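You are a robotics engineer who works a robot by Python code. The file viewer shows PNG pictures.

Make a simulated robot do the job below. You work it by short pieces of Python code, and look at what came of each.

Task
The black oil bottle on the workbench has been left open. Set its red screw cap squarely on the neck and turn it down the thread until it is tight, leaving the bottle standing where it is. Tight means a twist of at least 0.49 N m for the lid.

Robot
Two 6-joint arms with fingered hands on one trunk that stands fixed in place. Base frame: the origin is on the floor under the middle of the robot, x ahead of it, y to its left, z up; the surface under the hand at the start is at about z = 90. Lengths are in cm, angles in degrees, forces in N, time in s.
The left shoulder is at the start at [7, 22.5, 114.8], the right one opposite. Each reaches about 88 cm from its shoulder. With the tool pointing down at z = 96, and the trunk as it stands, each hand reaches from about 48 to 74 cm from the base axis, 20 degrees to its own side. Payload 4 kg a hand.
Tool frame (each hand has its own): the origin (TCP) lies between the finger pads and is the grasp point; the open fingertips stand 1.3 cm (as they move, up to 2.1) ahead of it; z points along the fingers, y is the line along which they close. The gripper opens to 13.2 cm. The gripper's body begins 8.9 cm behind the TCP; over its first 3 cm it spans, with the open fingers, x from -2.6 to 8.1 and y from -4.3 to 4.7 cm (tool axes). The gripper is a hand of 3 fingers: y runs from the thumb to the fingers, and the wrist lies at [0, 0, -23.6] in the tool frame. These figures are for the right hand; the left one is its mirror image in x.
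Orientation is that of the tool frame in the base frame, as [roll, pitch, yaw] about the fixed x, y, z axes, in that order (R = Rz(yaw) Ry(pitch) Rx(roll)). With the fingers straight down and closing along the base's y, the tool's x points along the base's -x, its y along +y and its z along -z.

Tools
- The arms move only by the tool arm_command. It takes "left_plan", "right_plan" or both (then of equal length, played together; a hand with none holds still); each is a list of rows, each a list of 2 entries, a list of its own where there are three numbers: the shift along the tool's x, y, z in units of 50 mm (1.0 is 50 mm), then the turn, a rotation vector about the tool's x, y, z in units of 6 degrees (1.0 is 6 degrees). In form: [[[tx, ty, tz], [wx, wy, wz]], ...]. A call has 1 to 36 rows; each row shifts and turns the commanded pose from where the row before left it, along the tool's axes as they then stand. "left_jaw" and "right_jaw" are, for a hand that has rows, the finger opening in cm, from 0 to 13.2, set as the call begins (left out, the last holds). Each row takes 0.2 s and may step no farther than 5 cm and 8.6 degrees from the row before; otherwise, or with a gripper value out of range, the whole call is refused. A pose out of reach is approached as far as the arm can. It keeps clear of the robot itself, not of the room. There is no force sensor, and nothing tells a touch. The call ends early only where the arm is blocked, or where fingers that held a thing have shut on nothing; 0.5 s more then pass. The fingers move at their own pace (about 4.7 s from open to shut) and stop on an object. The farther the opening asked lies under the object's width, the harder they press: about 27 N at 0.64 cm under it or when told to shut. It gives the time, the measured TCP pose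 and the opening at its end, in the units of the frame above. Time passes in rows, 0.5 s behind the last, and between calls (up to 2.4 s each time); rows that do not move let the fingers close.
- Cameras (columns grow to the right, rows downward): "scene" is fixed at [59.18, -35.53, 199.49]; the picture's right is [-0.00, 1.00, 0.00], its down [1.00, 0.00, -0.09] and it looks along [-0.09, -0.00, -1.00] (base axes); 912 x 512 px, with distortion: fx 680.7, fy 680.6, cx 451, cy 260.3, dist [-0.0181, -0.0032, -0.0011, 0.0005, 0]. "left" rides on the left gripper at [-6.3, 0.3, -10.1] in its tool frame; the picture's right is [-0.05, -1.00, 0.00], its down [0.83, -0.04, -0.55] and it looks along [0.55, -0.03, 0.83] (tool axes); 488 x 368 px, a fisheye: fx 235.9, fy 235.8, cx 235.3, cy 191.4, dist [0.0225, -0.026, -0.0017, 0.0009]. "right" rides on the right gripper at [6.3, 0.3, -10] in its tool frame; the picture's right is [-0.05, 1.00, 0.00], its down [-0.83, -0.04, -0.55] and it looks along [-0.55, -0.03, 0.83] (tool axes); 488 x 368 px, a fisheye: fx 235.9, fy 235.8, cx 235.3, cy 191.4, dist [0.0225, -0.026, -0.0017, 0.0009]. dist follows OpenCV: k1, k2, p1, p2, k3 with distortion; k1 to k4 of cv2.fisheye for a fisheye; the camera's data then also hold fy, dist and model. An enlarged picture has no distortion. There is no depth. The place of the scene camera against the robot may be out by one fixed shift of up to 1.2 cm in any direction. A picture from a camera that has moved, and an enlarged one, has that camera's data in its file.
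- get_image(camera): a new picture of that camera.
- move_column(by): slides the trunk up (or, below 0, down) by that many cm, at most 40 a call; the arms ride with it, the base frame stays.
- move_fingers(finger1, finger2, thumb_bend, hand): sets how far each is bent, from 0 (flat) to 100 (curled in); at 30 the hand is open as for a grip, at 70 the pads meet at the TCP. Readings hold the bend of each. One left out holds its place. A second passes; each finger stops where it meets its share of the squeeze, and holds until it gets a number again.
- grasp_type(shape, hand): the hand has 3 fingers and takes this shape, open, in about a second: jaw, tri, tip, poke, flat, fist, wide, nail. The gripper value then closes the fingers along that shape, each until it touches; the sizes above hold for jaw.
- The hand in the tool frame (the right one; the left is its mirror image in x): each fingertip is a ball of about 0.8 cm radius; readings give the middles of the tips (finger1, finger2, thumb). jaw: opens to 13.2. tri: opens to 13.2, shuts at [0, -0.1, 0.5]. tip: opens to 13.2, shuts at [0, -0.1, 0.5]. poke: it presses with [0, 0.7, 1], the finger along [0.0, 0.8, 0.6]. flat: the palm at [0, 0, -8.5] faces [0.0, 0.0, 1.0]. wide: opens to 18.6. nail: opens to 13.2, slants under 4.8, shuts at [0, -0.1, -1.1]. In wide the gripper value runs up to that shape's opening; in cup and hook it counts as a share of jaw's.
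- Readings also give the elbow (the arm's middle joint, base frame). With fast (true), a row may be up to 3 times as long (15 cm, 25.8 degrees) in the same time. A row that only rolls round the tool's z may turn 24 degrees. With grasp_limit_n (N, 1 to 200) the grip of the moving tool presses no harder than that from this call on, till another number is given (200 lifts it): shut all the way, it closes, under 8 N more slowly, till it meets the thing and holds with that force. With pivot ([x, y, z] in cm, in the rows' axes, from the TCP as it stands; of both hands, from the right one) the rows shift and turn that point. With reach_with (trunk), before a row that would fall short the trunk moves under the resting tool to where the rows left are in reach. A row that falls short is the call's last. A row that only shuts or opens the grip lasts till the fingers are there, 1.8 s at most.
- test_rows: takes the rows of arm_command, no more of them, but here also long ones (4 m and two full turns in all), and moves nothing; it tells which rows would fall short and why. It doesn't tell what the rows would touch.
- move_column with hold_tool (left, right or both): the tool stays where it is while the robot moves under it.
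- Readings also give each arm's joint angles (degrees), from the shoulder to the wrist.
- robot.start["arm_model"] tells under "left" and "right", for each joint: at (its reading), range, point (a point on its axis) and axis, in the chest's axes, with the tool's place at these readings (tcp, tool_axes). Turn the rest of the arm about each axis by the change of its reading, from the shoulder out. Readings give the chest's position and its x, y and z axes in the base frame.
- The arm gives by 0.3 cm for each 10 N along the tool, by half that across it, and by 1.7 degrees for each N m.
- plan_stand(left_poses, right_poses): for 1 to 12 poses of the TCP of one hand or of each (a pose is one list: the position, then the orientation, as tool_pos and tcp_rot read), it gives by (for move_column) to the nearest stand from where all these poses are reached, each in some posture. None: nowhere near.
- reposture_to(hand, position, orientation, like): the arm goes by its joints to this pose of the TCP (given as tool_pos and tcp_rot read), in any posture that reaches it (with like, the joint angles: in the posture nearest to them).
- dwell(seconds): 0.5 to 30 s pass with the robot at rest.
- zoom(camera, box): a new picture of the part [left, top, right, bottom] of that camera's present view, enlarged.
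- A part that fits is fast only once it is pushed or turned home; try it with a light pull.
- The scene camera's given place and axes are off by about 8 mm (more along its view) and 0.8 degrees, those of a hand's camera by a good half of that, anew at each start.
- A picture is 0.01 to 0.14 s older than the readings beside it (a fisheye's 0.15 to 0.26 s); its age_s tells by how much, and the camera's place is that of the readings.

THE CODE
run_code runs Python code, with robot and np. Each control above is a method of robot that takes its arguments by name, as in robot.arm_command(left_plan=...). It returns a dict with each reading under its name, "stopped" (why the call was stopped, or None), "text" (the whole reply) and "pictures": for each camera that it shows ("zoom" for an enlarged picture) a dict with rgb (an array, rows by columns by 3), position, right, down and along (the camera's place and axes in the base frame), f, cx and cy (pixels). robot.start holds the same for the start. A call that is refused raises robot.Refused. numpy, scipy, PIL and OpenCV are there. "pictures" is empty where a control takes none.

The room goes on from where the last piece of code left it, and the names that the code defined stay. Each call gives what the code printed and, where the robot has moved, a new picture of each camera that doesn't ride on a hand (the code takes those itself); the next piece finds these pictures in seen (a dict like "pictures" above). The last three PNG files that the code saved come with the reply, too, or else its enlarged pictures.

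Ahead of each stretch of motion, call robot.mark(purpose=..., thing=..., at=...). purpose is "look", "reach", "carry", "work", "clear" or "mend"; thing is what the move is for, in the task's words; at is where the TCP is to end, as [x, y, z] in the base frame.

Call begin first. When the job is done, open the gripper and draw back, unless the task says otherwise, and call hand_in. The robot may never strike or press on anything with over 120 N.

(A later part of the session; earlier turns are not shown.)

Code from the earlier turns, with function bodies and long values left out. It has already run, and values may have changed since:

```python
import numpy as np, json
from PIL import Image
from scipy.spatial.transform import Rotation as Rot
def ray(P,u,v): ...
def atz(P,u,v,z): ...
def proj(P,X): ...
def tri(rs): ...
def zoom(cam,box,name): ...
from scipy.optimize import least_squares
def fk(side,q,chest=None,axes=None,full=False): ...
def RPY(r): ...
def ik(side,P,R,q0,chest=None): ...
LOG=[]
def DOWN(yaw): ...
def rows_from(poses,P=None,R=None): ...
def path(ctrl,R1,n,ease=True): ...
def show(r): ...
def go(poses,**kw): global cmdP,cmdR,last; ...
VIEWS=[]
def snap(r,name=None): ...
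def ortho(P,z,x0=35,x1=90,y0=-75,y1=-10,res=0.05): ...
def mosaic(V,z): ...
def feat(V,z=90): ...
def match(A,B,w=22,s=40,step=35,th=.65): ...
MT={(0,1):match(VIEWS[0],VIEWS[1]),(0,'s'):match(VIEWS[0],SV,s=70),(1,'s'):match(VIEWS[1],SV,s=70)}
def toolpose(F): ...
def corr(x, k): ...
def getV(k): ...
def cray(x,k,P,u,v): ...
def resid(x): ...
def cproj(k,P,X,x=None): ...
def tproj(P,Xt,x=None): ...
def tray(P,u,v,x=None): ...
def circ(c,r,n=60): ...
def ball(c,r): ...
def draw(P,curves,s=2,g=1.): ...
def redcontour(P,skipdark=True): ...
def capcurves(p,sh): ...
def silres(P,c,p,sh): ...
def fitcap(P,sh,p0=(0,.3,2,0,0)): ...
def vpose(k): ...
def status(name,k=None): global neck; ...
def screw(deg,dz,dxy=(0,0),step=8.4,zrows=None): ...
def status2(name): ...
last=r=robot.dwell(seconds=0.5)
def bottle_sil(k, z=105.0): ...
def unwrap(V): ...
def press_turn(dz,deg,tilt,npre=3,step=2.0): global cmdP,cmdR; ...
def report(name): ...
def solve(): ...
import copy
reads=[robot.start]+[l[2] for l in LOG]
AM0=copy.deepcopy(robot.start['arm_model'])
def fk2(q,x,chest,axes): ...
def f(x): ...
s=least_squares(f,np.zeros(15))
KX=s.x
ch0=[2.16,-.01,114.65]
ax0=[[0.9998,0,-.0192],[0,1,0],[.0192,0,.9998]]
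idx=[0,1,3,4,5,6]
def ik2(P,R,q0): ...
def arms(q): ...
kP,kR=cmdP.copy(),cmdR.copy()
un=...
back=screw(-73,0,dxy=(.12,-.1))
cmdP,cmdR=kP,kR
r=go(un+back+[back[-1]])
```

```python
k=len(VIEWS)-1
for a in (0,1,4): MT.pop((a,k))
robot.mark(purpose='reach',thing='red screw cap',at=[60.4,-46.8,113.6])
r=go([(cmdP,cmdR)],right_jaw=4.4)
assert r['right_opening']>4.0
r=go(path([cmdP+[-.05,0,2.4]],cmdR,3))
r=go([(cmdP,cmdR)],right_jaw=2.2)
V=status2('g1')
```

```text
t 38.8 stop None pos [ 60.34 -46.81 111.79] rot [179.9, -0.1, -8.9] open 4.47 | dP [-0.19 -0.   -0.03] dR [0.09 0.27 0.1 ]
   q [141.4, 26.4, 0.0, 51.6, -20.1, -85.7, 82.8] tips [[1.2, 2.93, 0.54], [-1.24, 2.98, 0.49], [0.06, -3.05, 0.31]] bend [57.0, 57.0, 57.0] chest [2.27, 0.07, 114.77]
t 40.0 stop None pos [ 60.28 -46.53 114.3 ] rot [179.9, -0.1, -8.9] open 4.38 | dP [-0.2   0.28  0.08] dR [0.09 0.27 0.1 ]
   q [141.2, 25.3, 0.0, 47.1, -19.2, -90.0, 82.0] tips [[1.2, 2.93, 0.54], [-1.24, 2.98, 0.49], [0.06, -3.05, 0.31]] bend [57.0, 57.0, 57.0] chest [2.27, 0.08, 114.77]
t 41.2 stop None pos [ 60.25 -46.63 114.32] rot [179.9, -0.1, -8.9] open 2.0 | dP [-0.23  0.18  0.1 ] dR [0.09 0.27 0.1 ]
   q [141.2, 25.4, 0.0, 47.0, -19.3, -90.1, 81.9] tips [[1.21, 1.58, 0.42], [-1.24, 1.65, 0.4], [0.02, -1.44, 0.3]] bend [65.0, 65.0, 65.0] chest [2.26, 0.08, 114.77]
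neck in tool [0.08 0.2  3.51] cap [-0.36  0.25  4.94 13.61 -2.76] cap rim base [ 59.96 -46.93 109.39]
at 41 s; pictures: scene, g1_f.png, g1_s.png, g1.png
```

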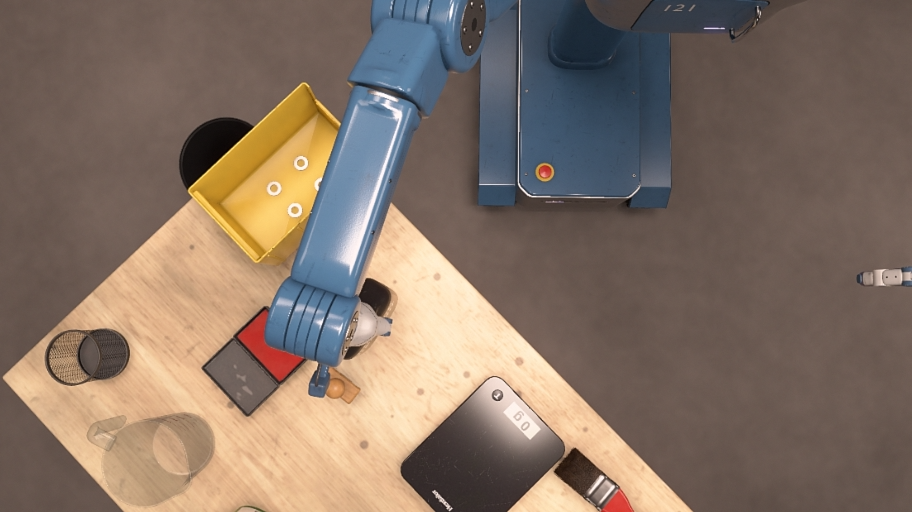

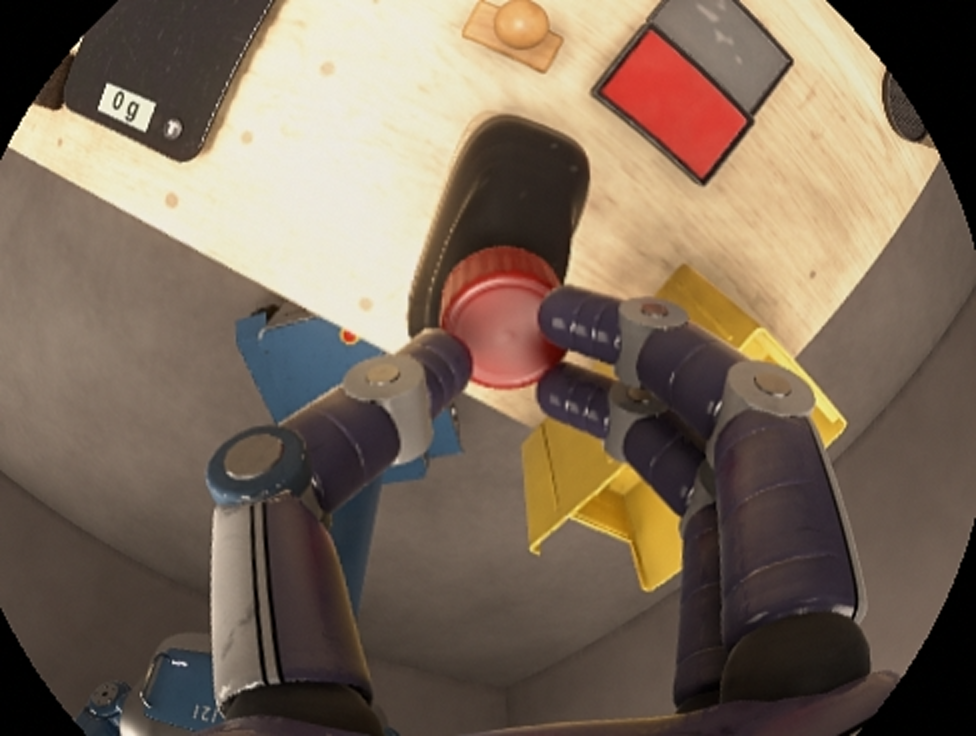

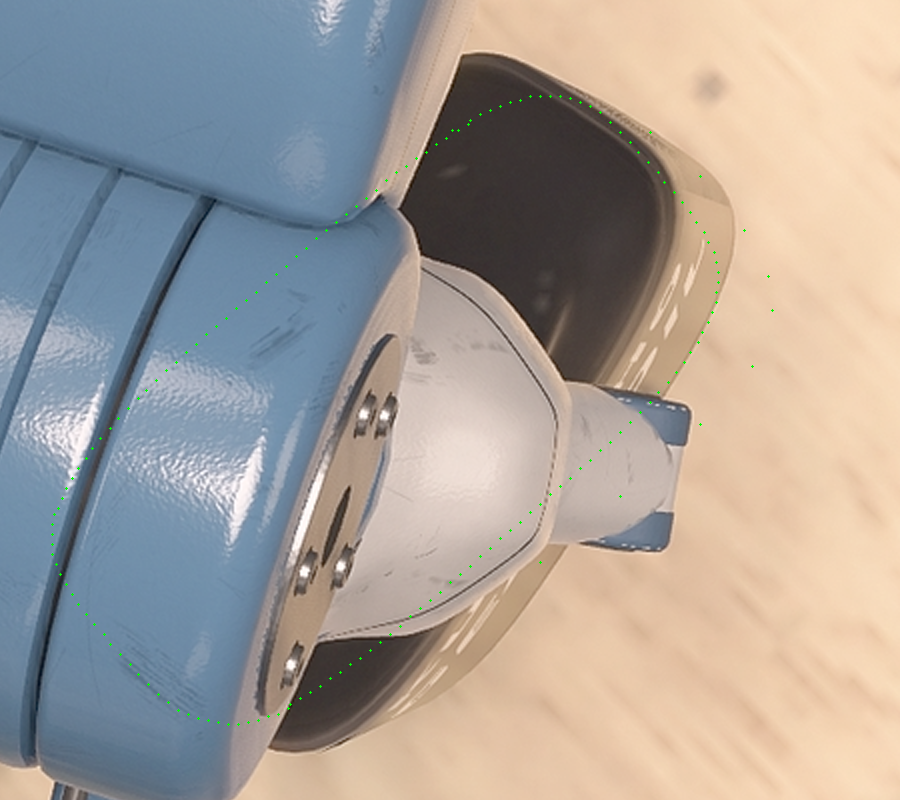

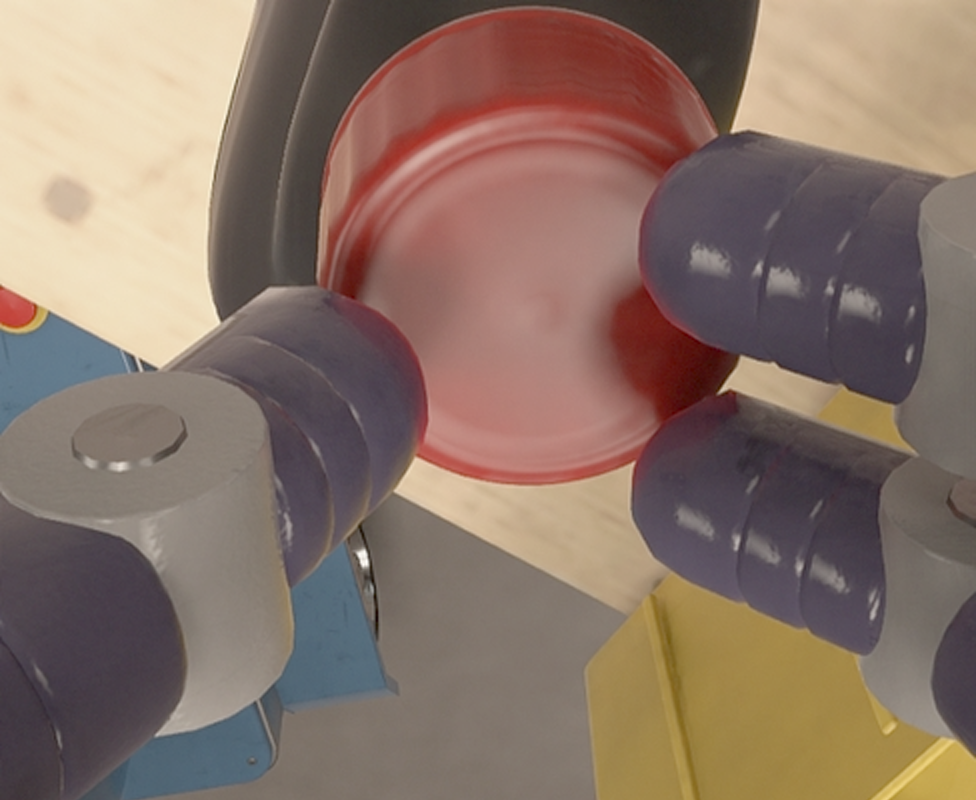

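```python
R0c=cmdR.copy()
def pressed(g,zc=113.7):
    return (np.array([60.5+.195*g,-46.7-.12*g,zc-1.15*g]),Rot.from_rotvec(np.radians([.29*g,.33*g,0])).as_matrix()@R0c)
poses=[pressed(g) for g in (0,.3,.7,1.1,1.5,1.85,2.15,2.35,2.35,2.35)]
robot.mark(purpose='work',thing='red screw cap',at=[60.3,-46.7,113.4])
r=go(poses)
def report2(name,ks):
    V=status2(name);k=len(VIEWS)-1;P,R=vpose(k)
    print(k,'wind-up',np.degrees(Rot.from_matrix(R@cmdR.T).as_rotvec()),'give',P-cmdP,last['chest axes'][2])
    Image.fromarray(np.hstack([bottle_sil(kk)[:,50:550] for kk in list(ks)+[k]])).save(name+'_u.png');return V
V=report2('p1',[len(VIEWS)-1])
```

```text
t 43.7 stop None pos [ 60.12 -46.73 113.89] rot [178.6, -0.7, -9.0] open 2.16 | dP [-0.84  0.25  2.89] dR [-1.97 -0.9  -0.  ]
   q [139.6, 25.3, 0.0, 46.2, -19.9, -89.0, 81.8] tips [[1.18, 1.66, 0.41], [-1.19, 1.73, 0.38], [0.03, -2.0, 0.52]] bend [65.0, 65.0, 63.0] chest [1.55, 0.37, 114.82]
neck in tool [ 0.07 -0.    3.11] cap [-0.11 -0.03  4.37  4.55 13.23] cap rim base [ 60.24 -46.92 109.56]
21 wind-up [-1.93 -0.95  0.01] give [-0.66  0.13  2.93] [0.013, 0.004, 0.9999]
at 44 s; pictures: scene, p1_s.png, p1.png, p1_u.png
```

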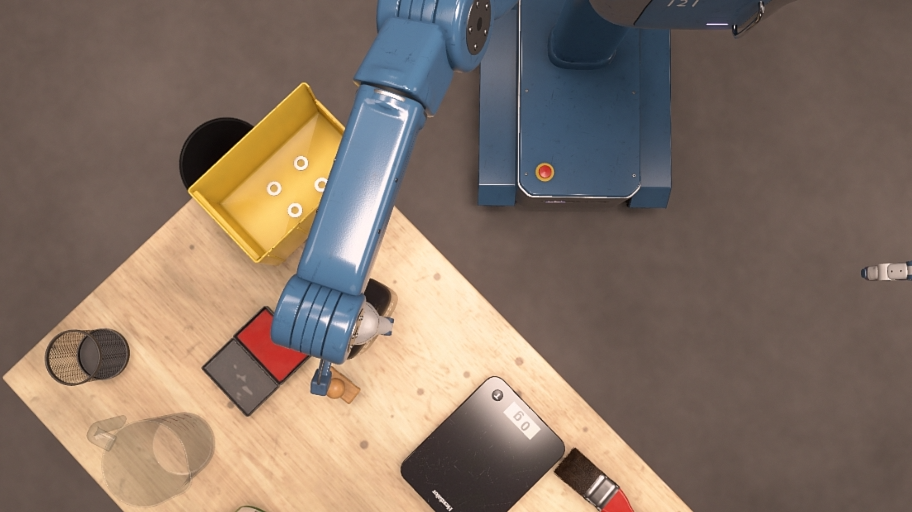

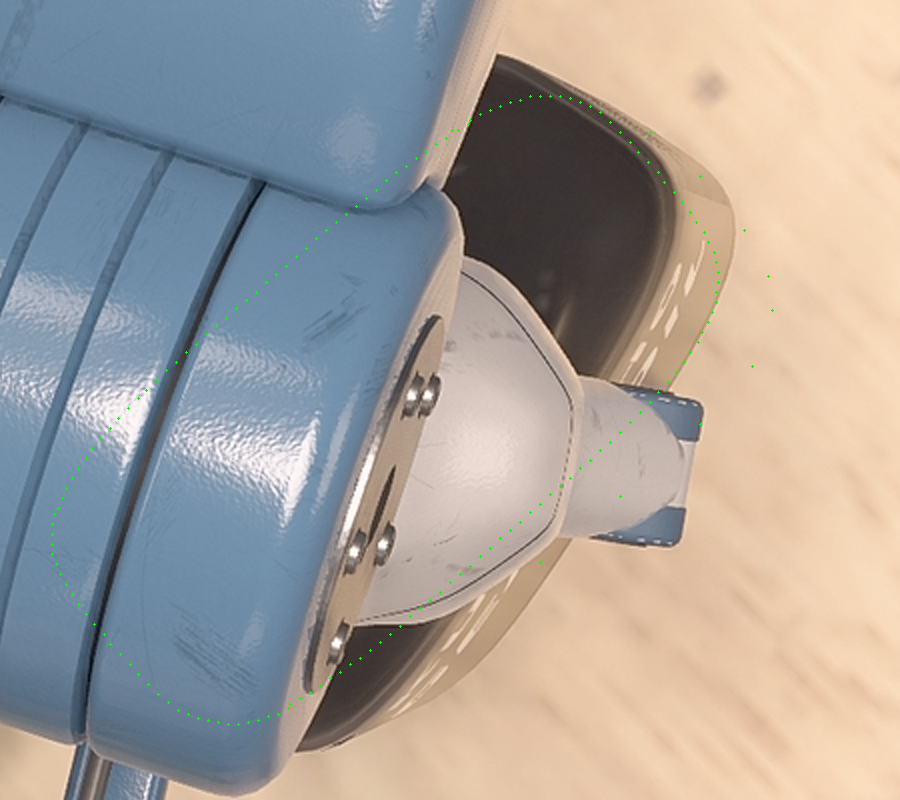

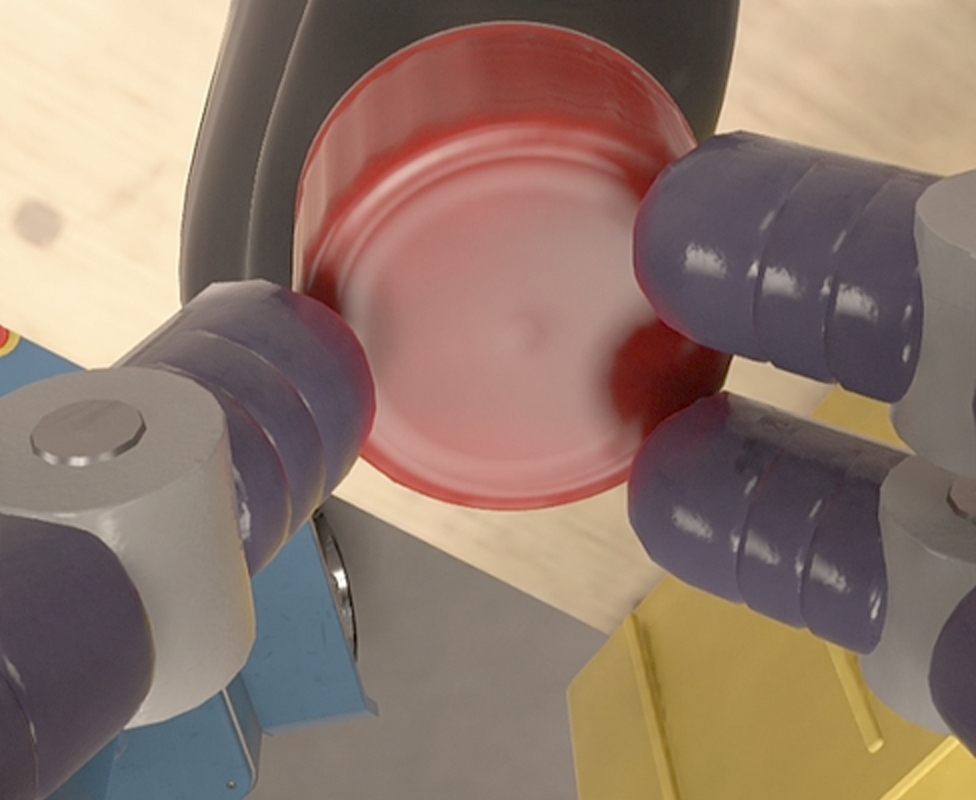

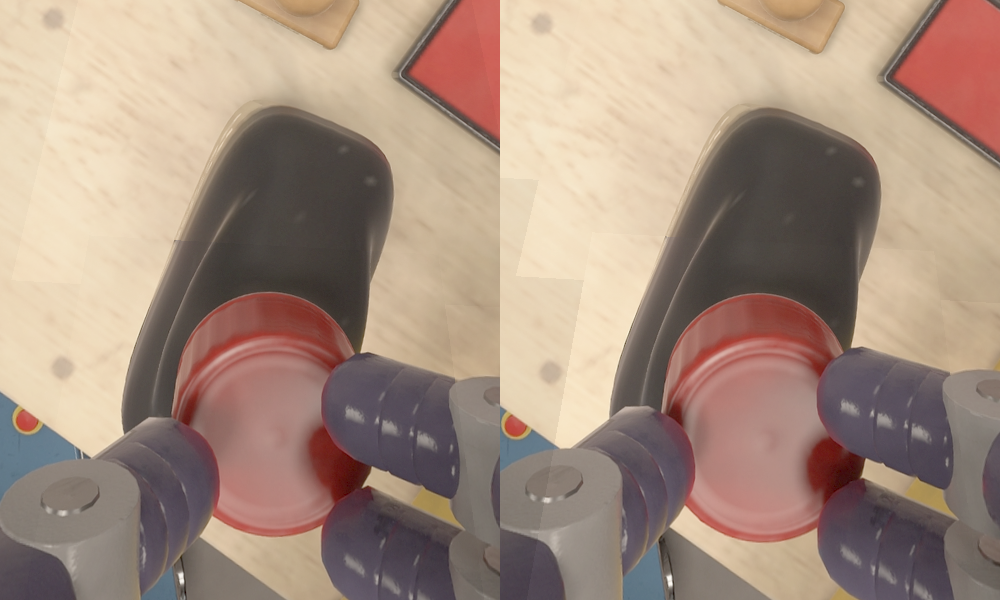

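```python
AX=np.array([0,0.,0])
tw=screw(12,0,step=2.0)
robot.mark(purpose='work',thing='red screw cap',at=[60.2,-46.7,113.9])
r=go(tw+[tw[-1]]*3)
V=report2('p2',[20,21])
```

```text
t 45.7 stop None pos [ 60.58 -46.66 113.99] rot [178.4, -0.8, -20.6] open 2.17 | dP [-0.38  0.32  2.99] dR [-2.26 -0.61  0.4 ]
   q [138.9, 24.9, 0.0, 44.9, -19.6, -89.7, 93.3] tips [[1.17, 1.82, 0.53], [-1.2, 2.18, 0.53], [0.03, -2.0, 0.52]] bend [64.0, 62.0, 63.0] chest [1.67, 0.45, 114.76]
neck in tool [-0.14  0.16  3.27] cap [-0.32  0.31  3.74  2.02  0.55] cap rim base [ 60.19 -47.02 110.32]
22 wind-up [-2.24 -0.67  0.41] give [-0.38  0.25  3.05] [0.0141, 0.0045, 0.9999]
at 46 s; pictures: scene, p2_s.png, p2.png, p2_u.png
```

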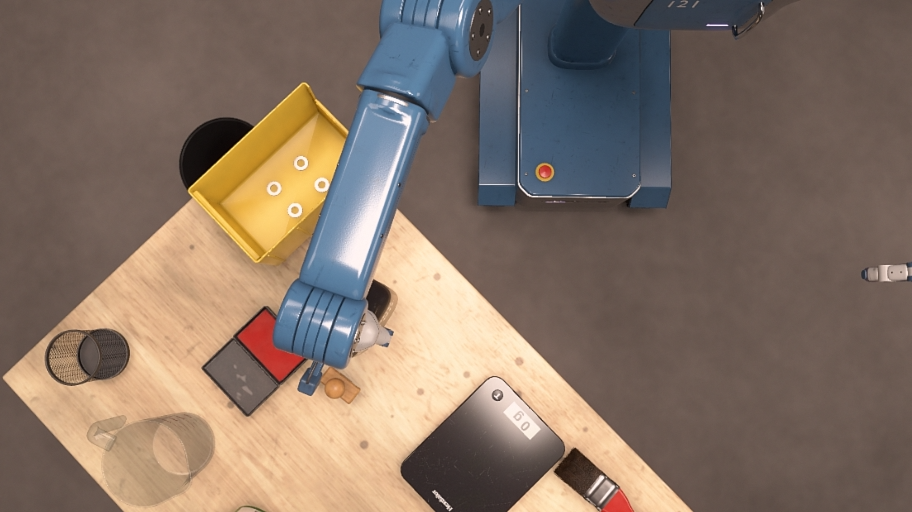

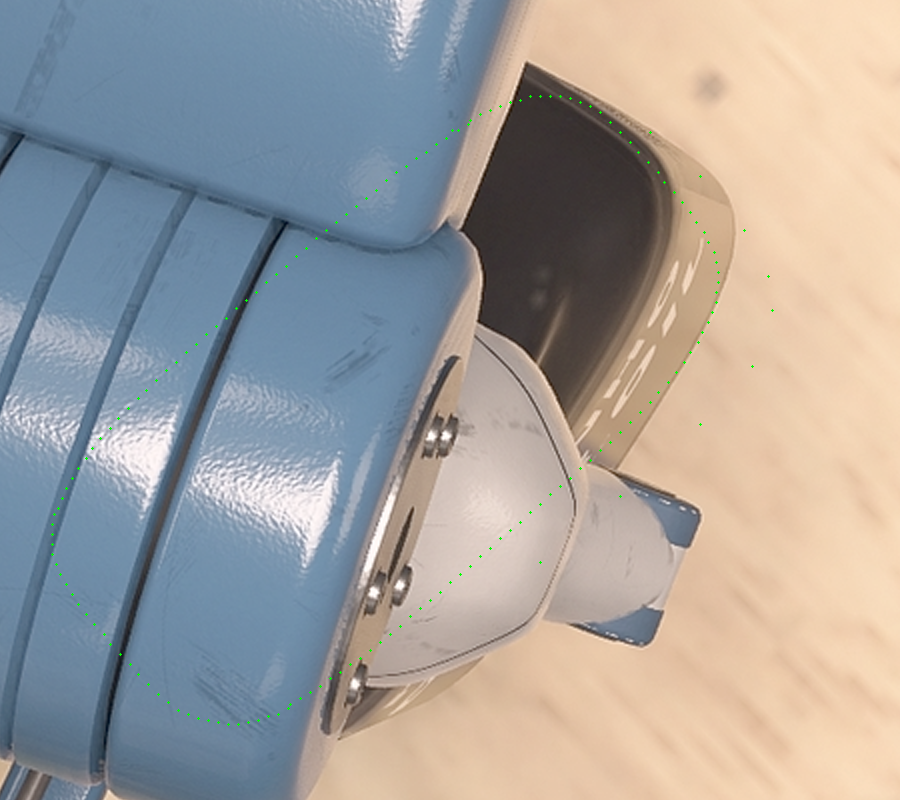

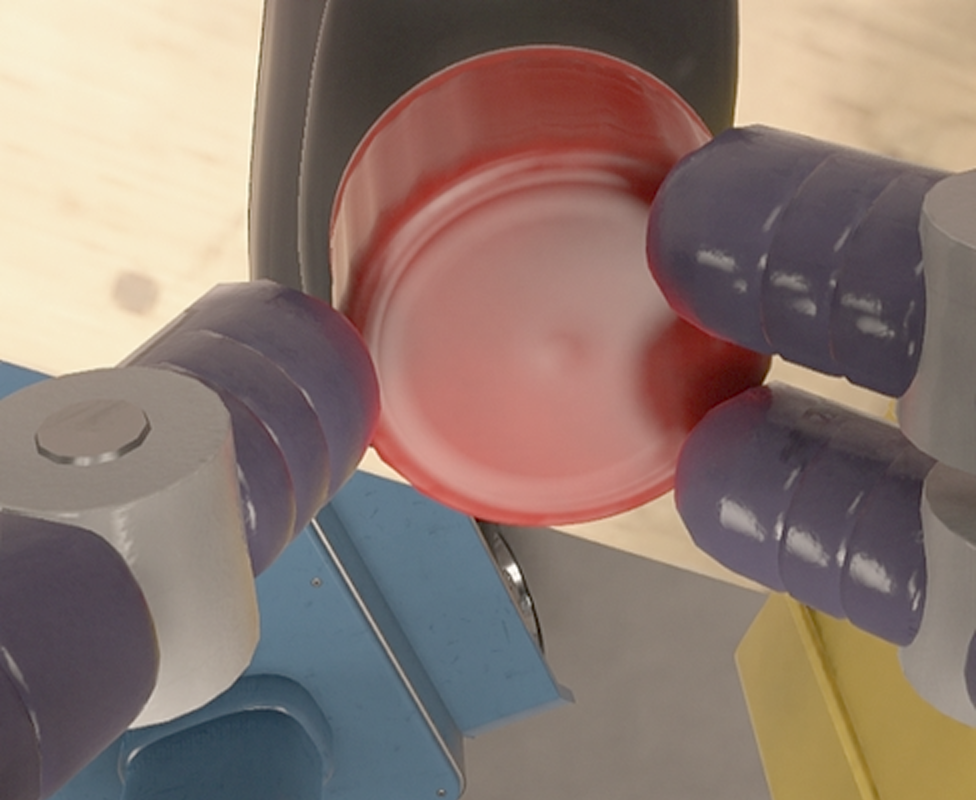

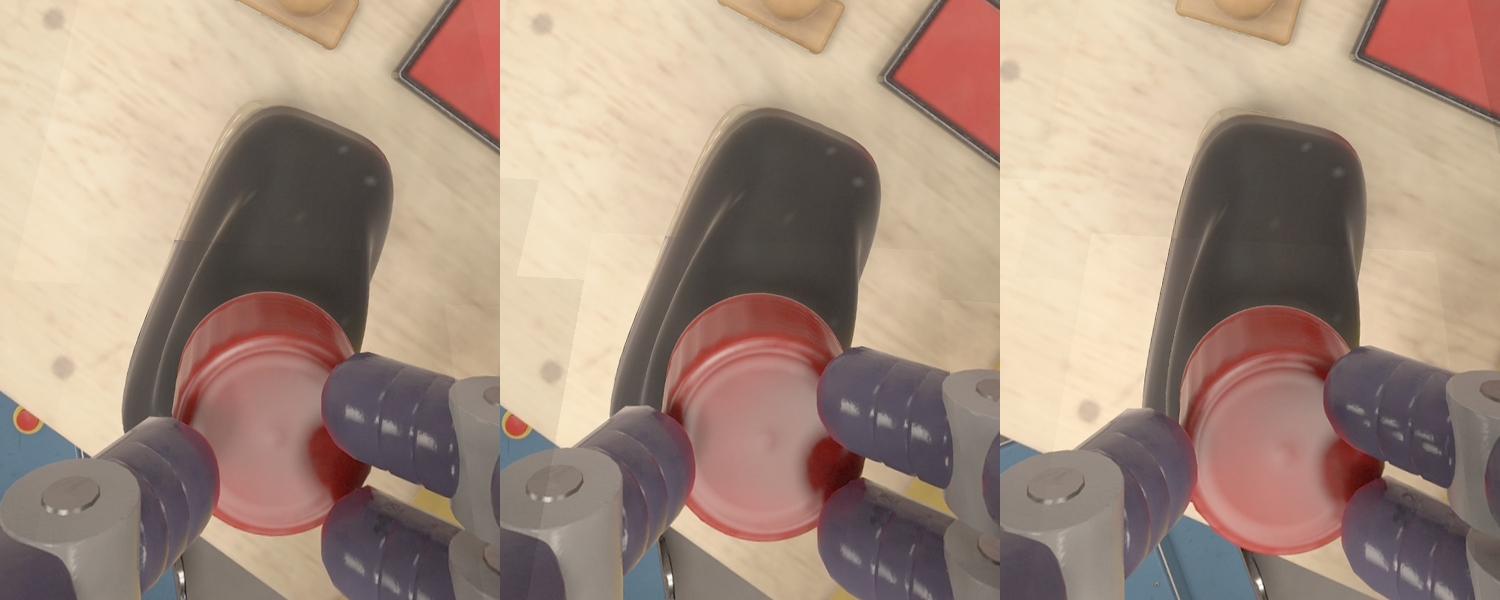

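```python
R0c=R0c@Rot.from_euler('z',12,degrees=True).as_matrix()
robot.mark(purpose='mend',thing='red screw cap',at=[60.3,-46.8,113.35])
r=go(path([[60.65,-46.72,114.35]],R0c,4,ease=False))
r=go([(cmdP.copy(),cmdR)]+path([[60.49,-46.86,114.0],[60.49,-46.86,113.3]],R0c,3)+[(np.array([60.49,-46.86,113.3]),R0c)],right_jaw=4.4)
V=report2('g2',[20,22])
```

```text
t 47.5 stop None pos [ 60.55 -46.49 114.35] rot [-180.0, 0.0, -20.8] open 2.17 | dP [-0.1   0.23  0.  ] dR [0.2  0.35 0.2 ]
   q [140.2, 25.2, 0.0, 45.4, -18.7, -90.8, 93.4] tips [[1.23, 1.89, 0.45], [-1.18, 1.81, 0.46], [0.03, -2.0, 0.52]] bend [63.0, 64.0, 63.0] chest [2.21, 0.0, 114.75]
t 49.1 stop None pos [ 60.43 -46.9  113.4 ] rot [-180.0, 0.1, -20.8] open 4.33 | dP [-0.06 -0.04  0.1 ] dR [0.24 0.44 0.2 ]
   q [140.6, 25.8, 0.0, 47.6, -19.2, -89.0, 93.7] tips [[1.2, 2.98, 0.56], [-1.18, 3.02, 0.54], [0.06, -3.12, 0.47]] bend [57.0, 57.0, 57.0] chest [2.22, 0.0, 114.75]
neck in tool [-0.07  0.09  2.77] cap [-0.2   0.15  3.24 -0.41 -0.3 ] cap rim base [ 60.26 -46.95 110.3 ]
23 wind-up [0.28 0.21 0.23] give [ 0.01 -0.03  0.24] [0.0192, 0.0, 0.9998]
at 49 s; pictures: scene, g2_s.png, g2.png, g2_u.png
```

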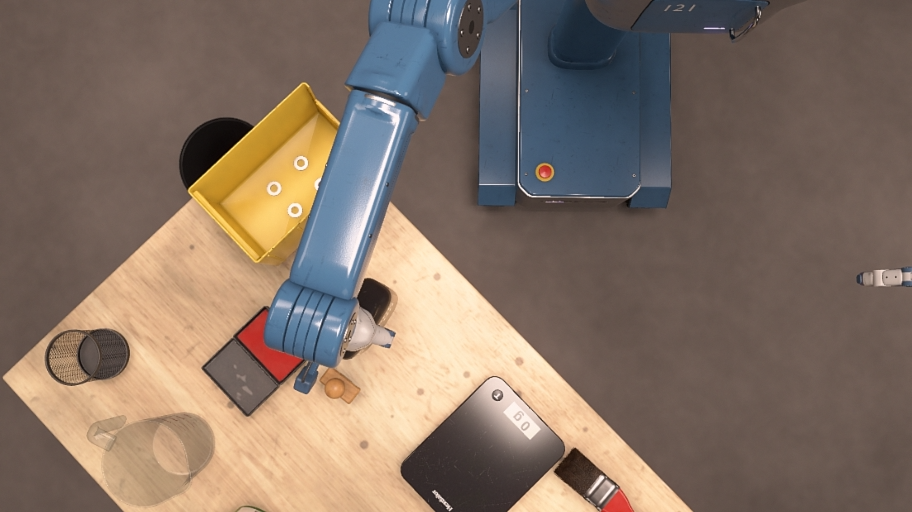

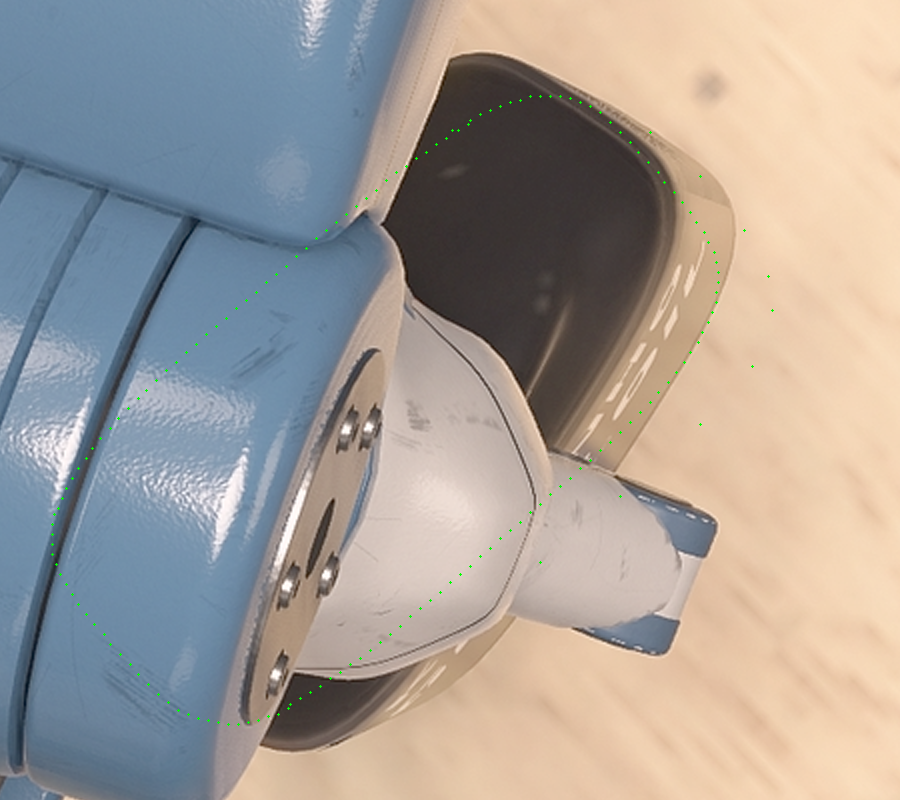

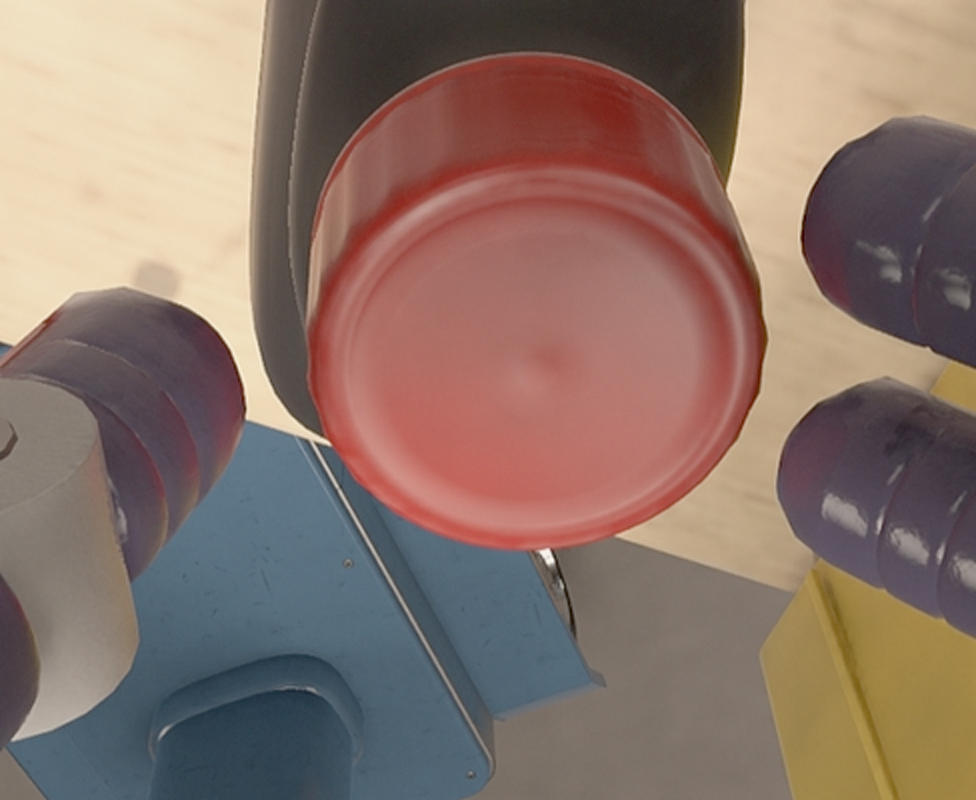

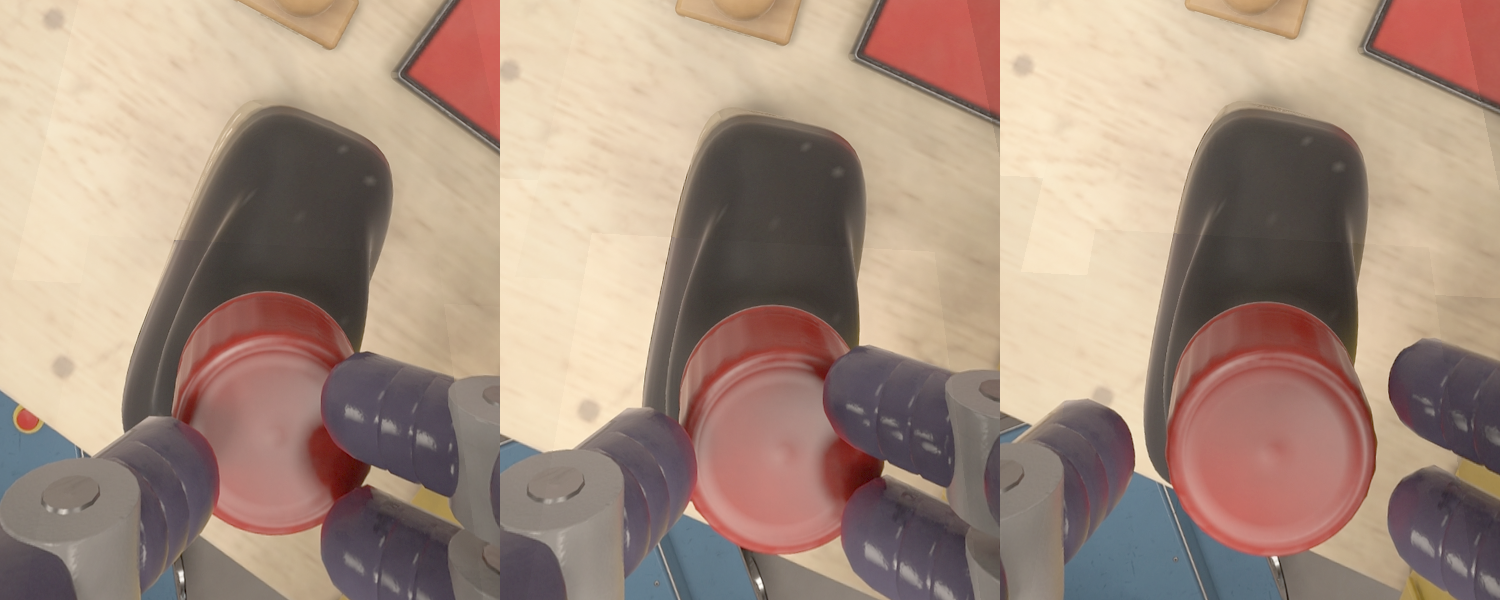

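```python
p=cmdP+cmdR@np.array([-.15,0,.45])
robot.mark(purpose='reach',thing='red screw cap',at=[60.3,-46.8,112.95])
r=go([(p,cmdR),(p,cmdR)])
r=go([(p,cmdR),(p,cmdR)],right_jaw=0)
V=report2('g3',[23])
```

```text
t 49.7 stop None pos [ 60.23 -46.82 112.98] rot [-180.0, 0.0, -20.8] open 4.33 | dP [-0.12 -0.01  0.13] dR [0.2  0.35 0.2 ]
   q [141.2, 26.1, 0.0, 49.3, -19.6, -87.9, 94.1] tips [[1.2, 2.98, 0.56], [-1.18, 3.02, 0.54], [0.06, -3.12, 0.47]] bend [57.0, 57.0, 57.0] chest [2.21, -0.01, 114.75]
t 51.5 stop None pos [ 60.25 -46.81 112.93] rot [179.9, 0.1, -20.8] open 3.2 | dP [-0.1  -0.    0.08] dR [0.14 0.48 0.2 ]
   q [141.3, 26.1, 0.0, 49.4, -19.7, -87.8, 94.1] tips [[1.27, 2.37, 0.51], [-1.2, 2.42, 0.5], [0.0, -2.39, 0.32]] bend [61.0, 61.0, 60.0] chest [2.24, 0.0, 114.74]
neck in tool [0.08 0.03 2.14] cap [-0.03  0.13  2.61  0.41  0.74] cap rim base [ 60.27 -46.99 110.29]
24 wind-up [0.2  0.22 0.29] give [-0.02 -0.07  0.05] [0.0193, 0.0, 0.9998]
at 52 s; pictures: scene, g3_s.png, g3.png, g3_u.png
```

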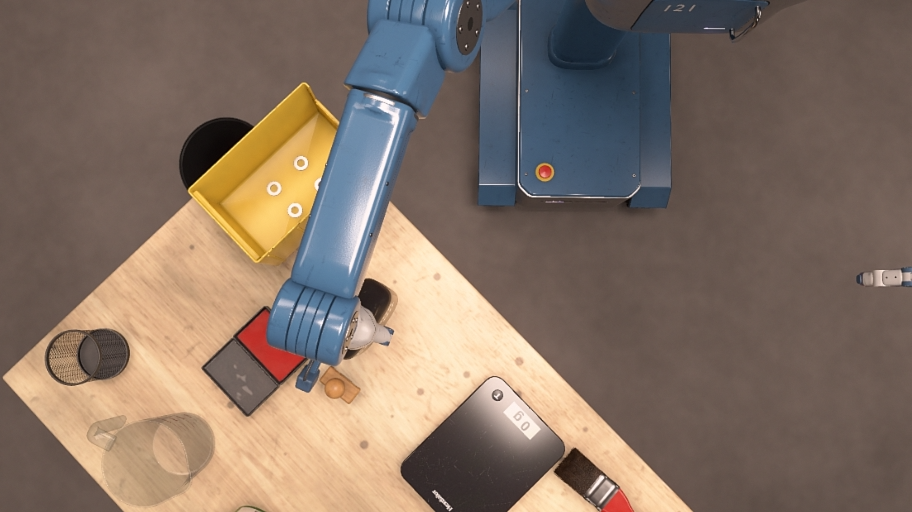

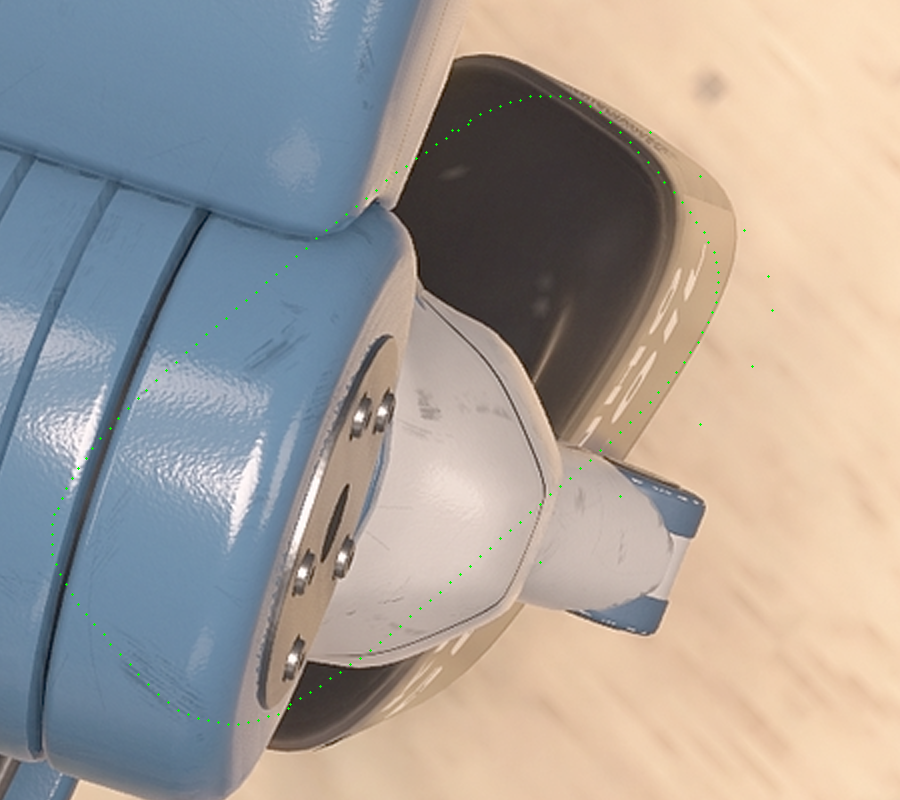

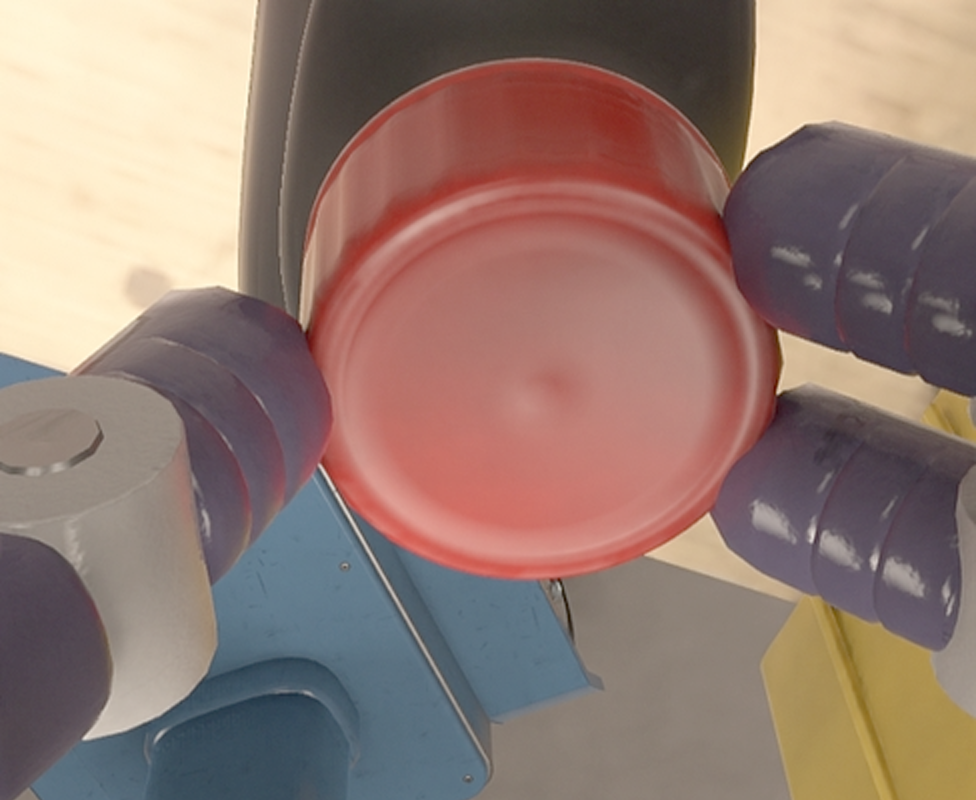

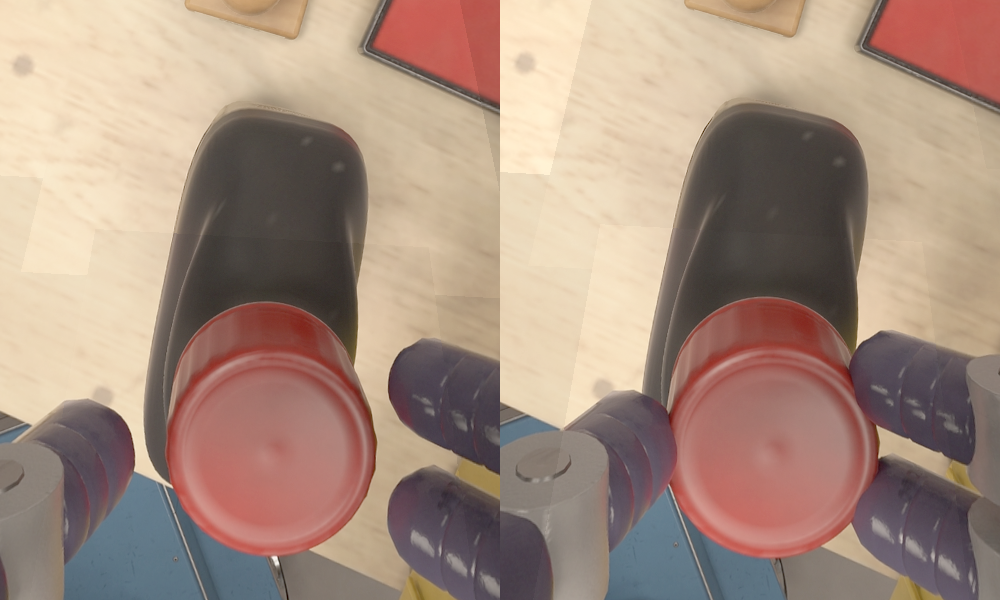

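```python
Pg=cmdP.copy();Rg=cmdR.copy()
def pr(s): return (Pg+s*np.array([.69,-.29,-3.45]),Rot.from_rotvec(np.radians([.8*s,.9*s,0])).as_matrix()@Rg)
robot.mark(purpose='work',thing='red screw cap',at=[60.3,-46.8,112.3])
r=go([pr(s) for s in (.12,.3,.48,.65,.8,.92,1,1,1,1)])
V=report2('q1',[24])
```

```text
t 53.6 stop None pos [ 60.35 -46.69 112.29] rot [-180.0, -0.1, -20.9] open 3.54 | dP [-0.69  0.41  2.89] dR [-0.64 -0.64  0.1 ]
   q [138.1, 26.1, 0.0, 46.4, -18.6, -87.8, 93.3] tips [[1.13, 2.27, 0.36], [-1.16, 2.38, 0.27], [0.03, -2.3, 0.21]] bend [62.0, 62.0, 60.0] chest [1.43, 0.58, 114.84]
neck in tool [0.01 0.11 1.5 ] cap [-0.07  0.15  1.97  0.33 -0.5 ] cap rim base [ 60.32 -46.95 110.29]
25 wind-up [-0.66 -0.88  0.07] give [-0.62  0.27  2.86] [0.0119, 0.0047, 0.9999]
at 54 s; pictures: scene, q1_s.png, q1.png, q1_u.png
```

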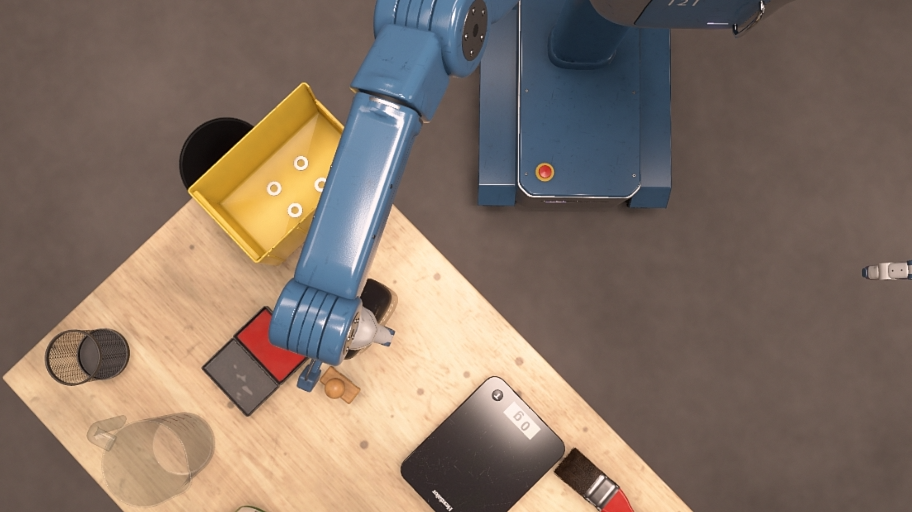

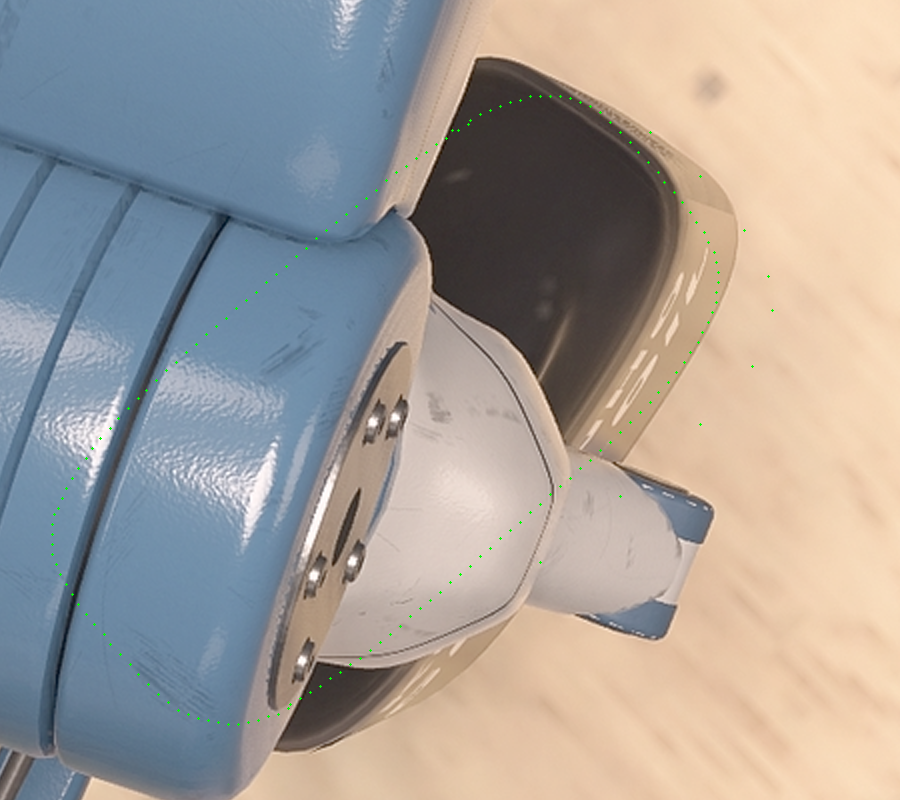

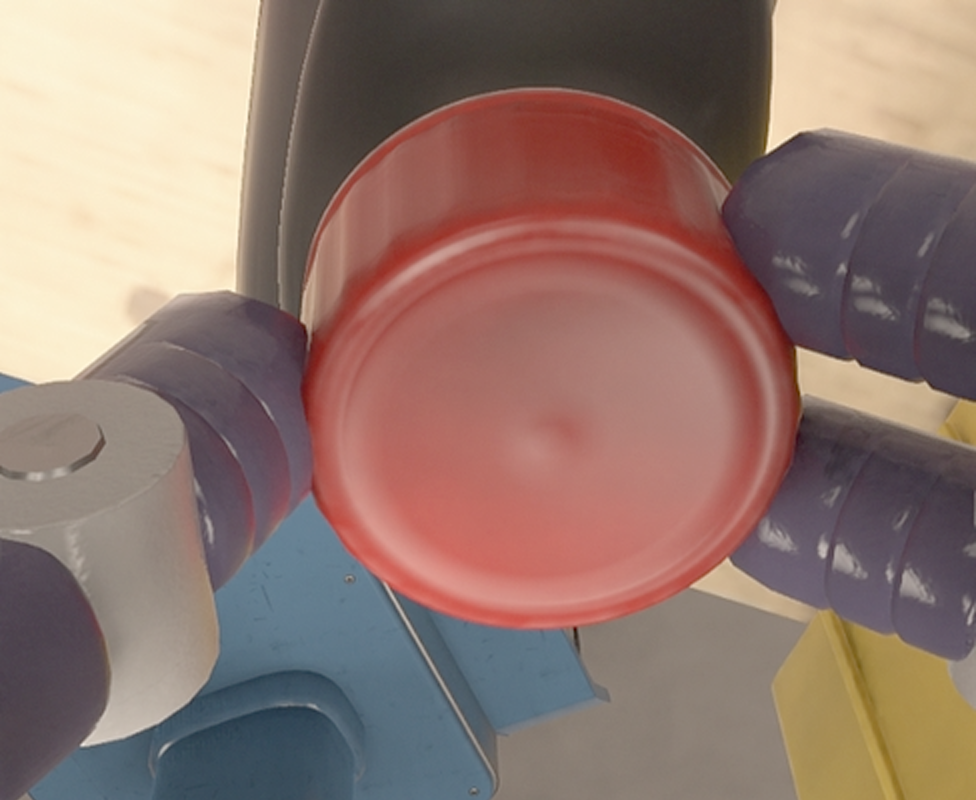

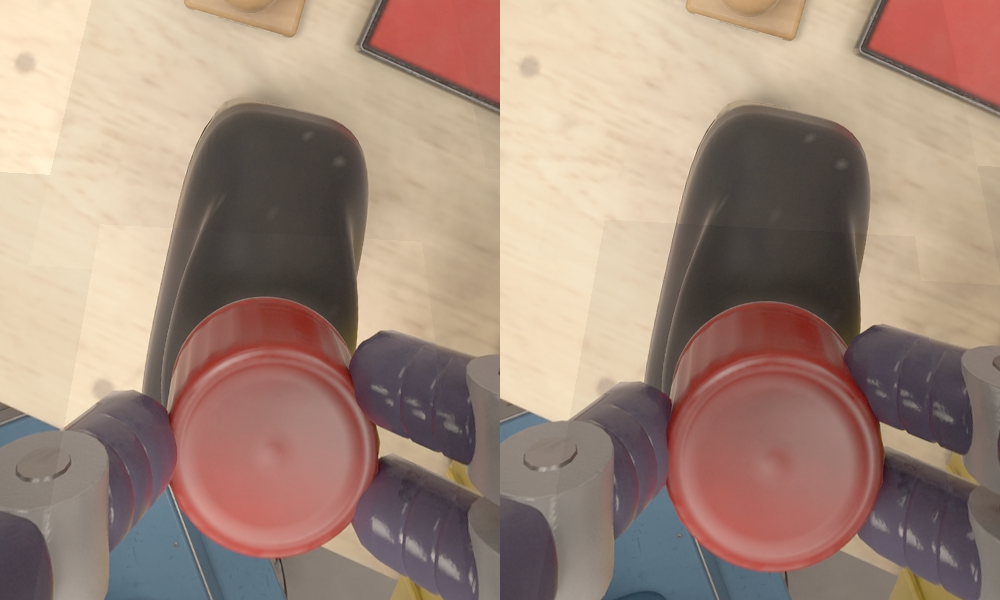

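```python
AX=np.array([-.05,.14,0])
tw=screw(16,.1,step=2.0)
robot.mark(purpose='work',thing='red screw cap',at=[60.35,-46.7,112.1])
r=go(tw+[tw[-1]]*3)
V=report2('q2',[24,25])
def ribs(ks,name):
    im=np.vstack([np.dstack([unwrap(VIEWS[kk])[2]]*3) for kk in ks])
    for x in range(0,1500,100): im[::4,x]=(0,255,0)
    Image.fromarray(im).save(name)
ribs([19,24,25,26],'ribs.png')
```

```text
t 55.9 stop None pos [ 60.65 -46.86 111.95] rot [179.8, -0.4, -36.3] open 3.62 | dP [-0.42  0.27  2.65] dR [-1.   -0.76  0.7 ]
   q [138.3, 26.1, 0.0, 47.1, -19.1, -87.2, 108.9] tips [[1.18, 2.1, 0.21], [-1.16, 2.38, 0.27], [0.03, -2.3, 0.21]] bend [64.0, 61.0, 60.0] chest [1.75, 0.33, 114.73]
neck in tool [-0.23  0.04  1.17] cap [-0.36  0.08  1.63  0.16 -2.43] cap rim base [ 60.27 -46.9  110.3 ]
26 wind-up [-1.01 -0.82  0.75] give [-0.47  0.1   2.63] [0.0139, 0.0035, 0.9999]
at 56 s; pictures: scene, q2.png, q2_u.png, ribs.png
```

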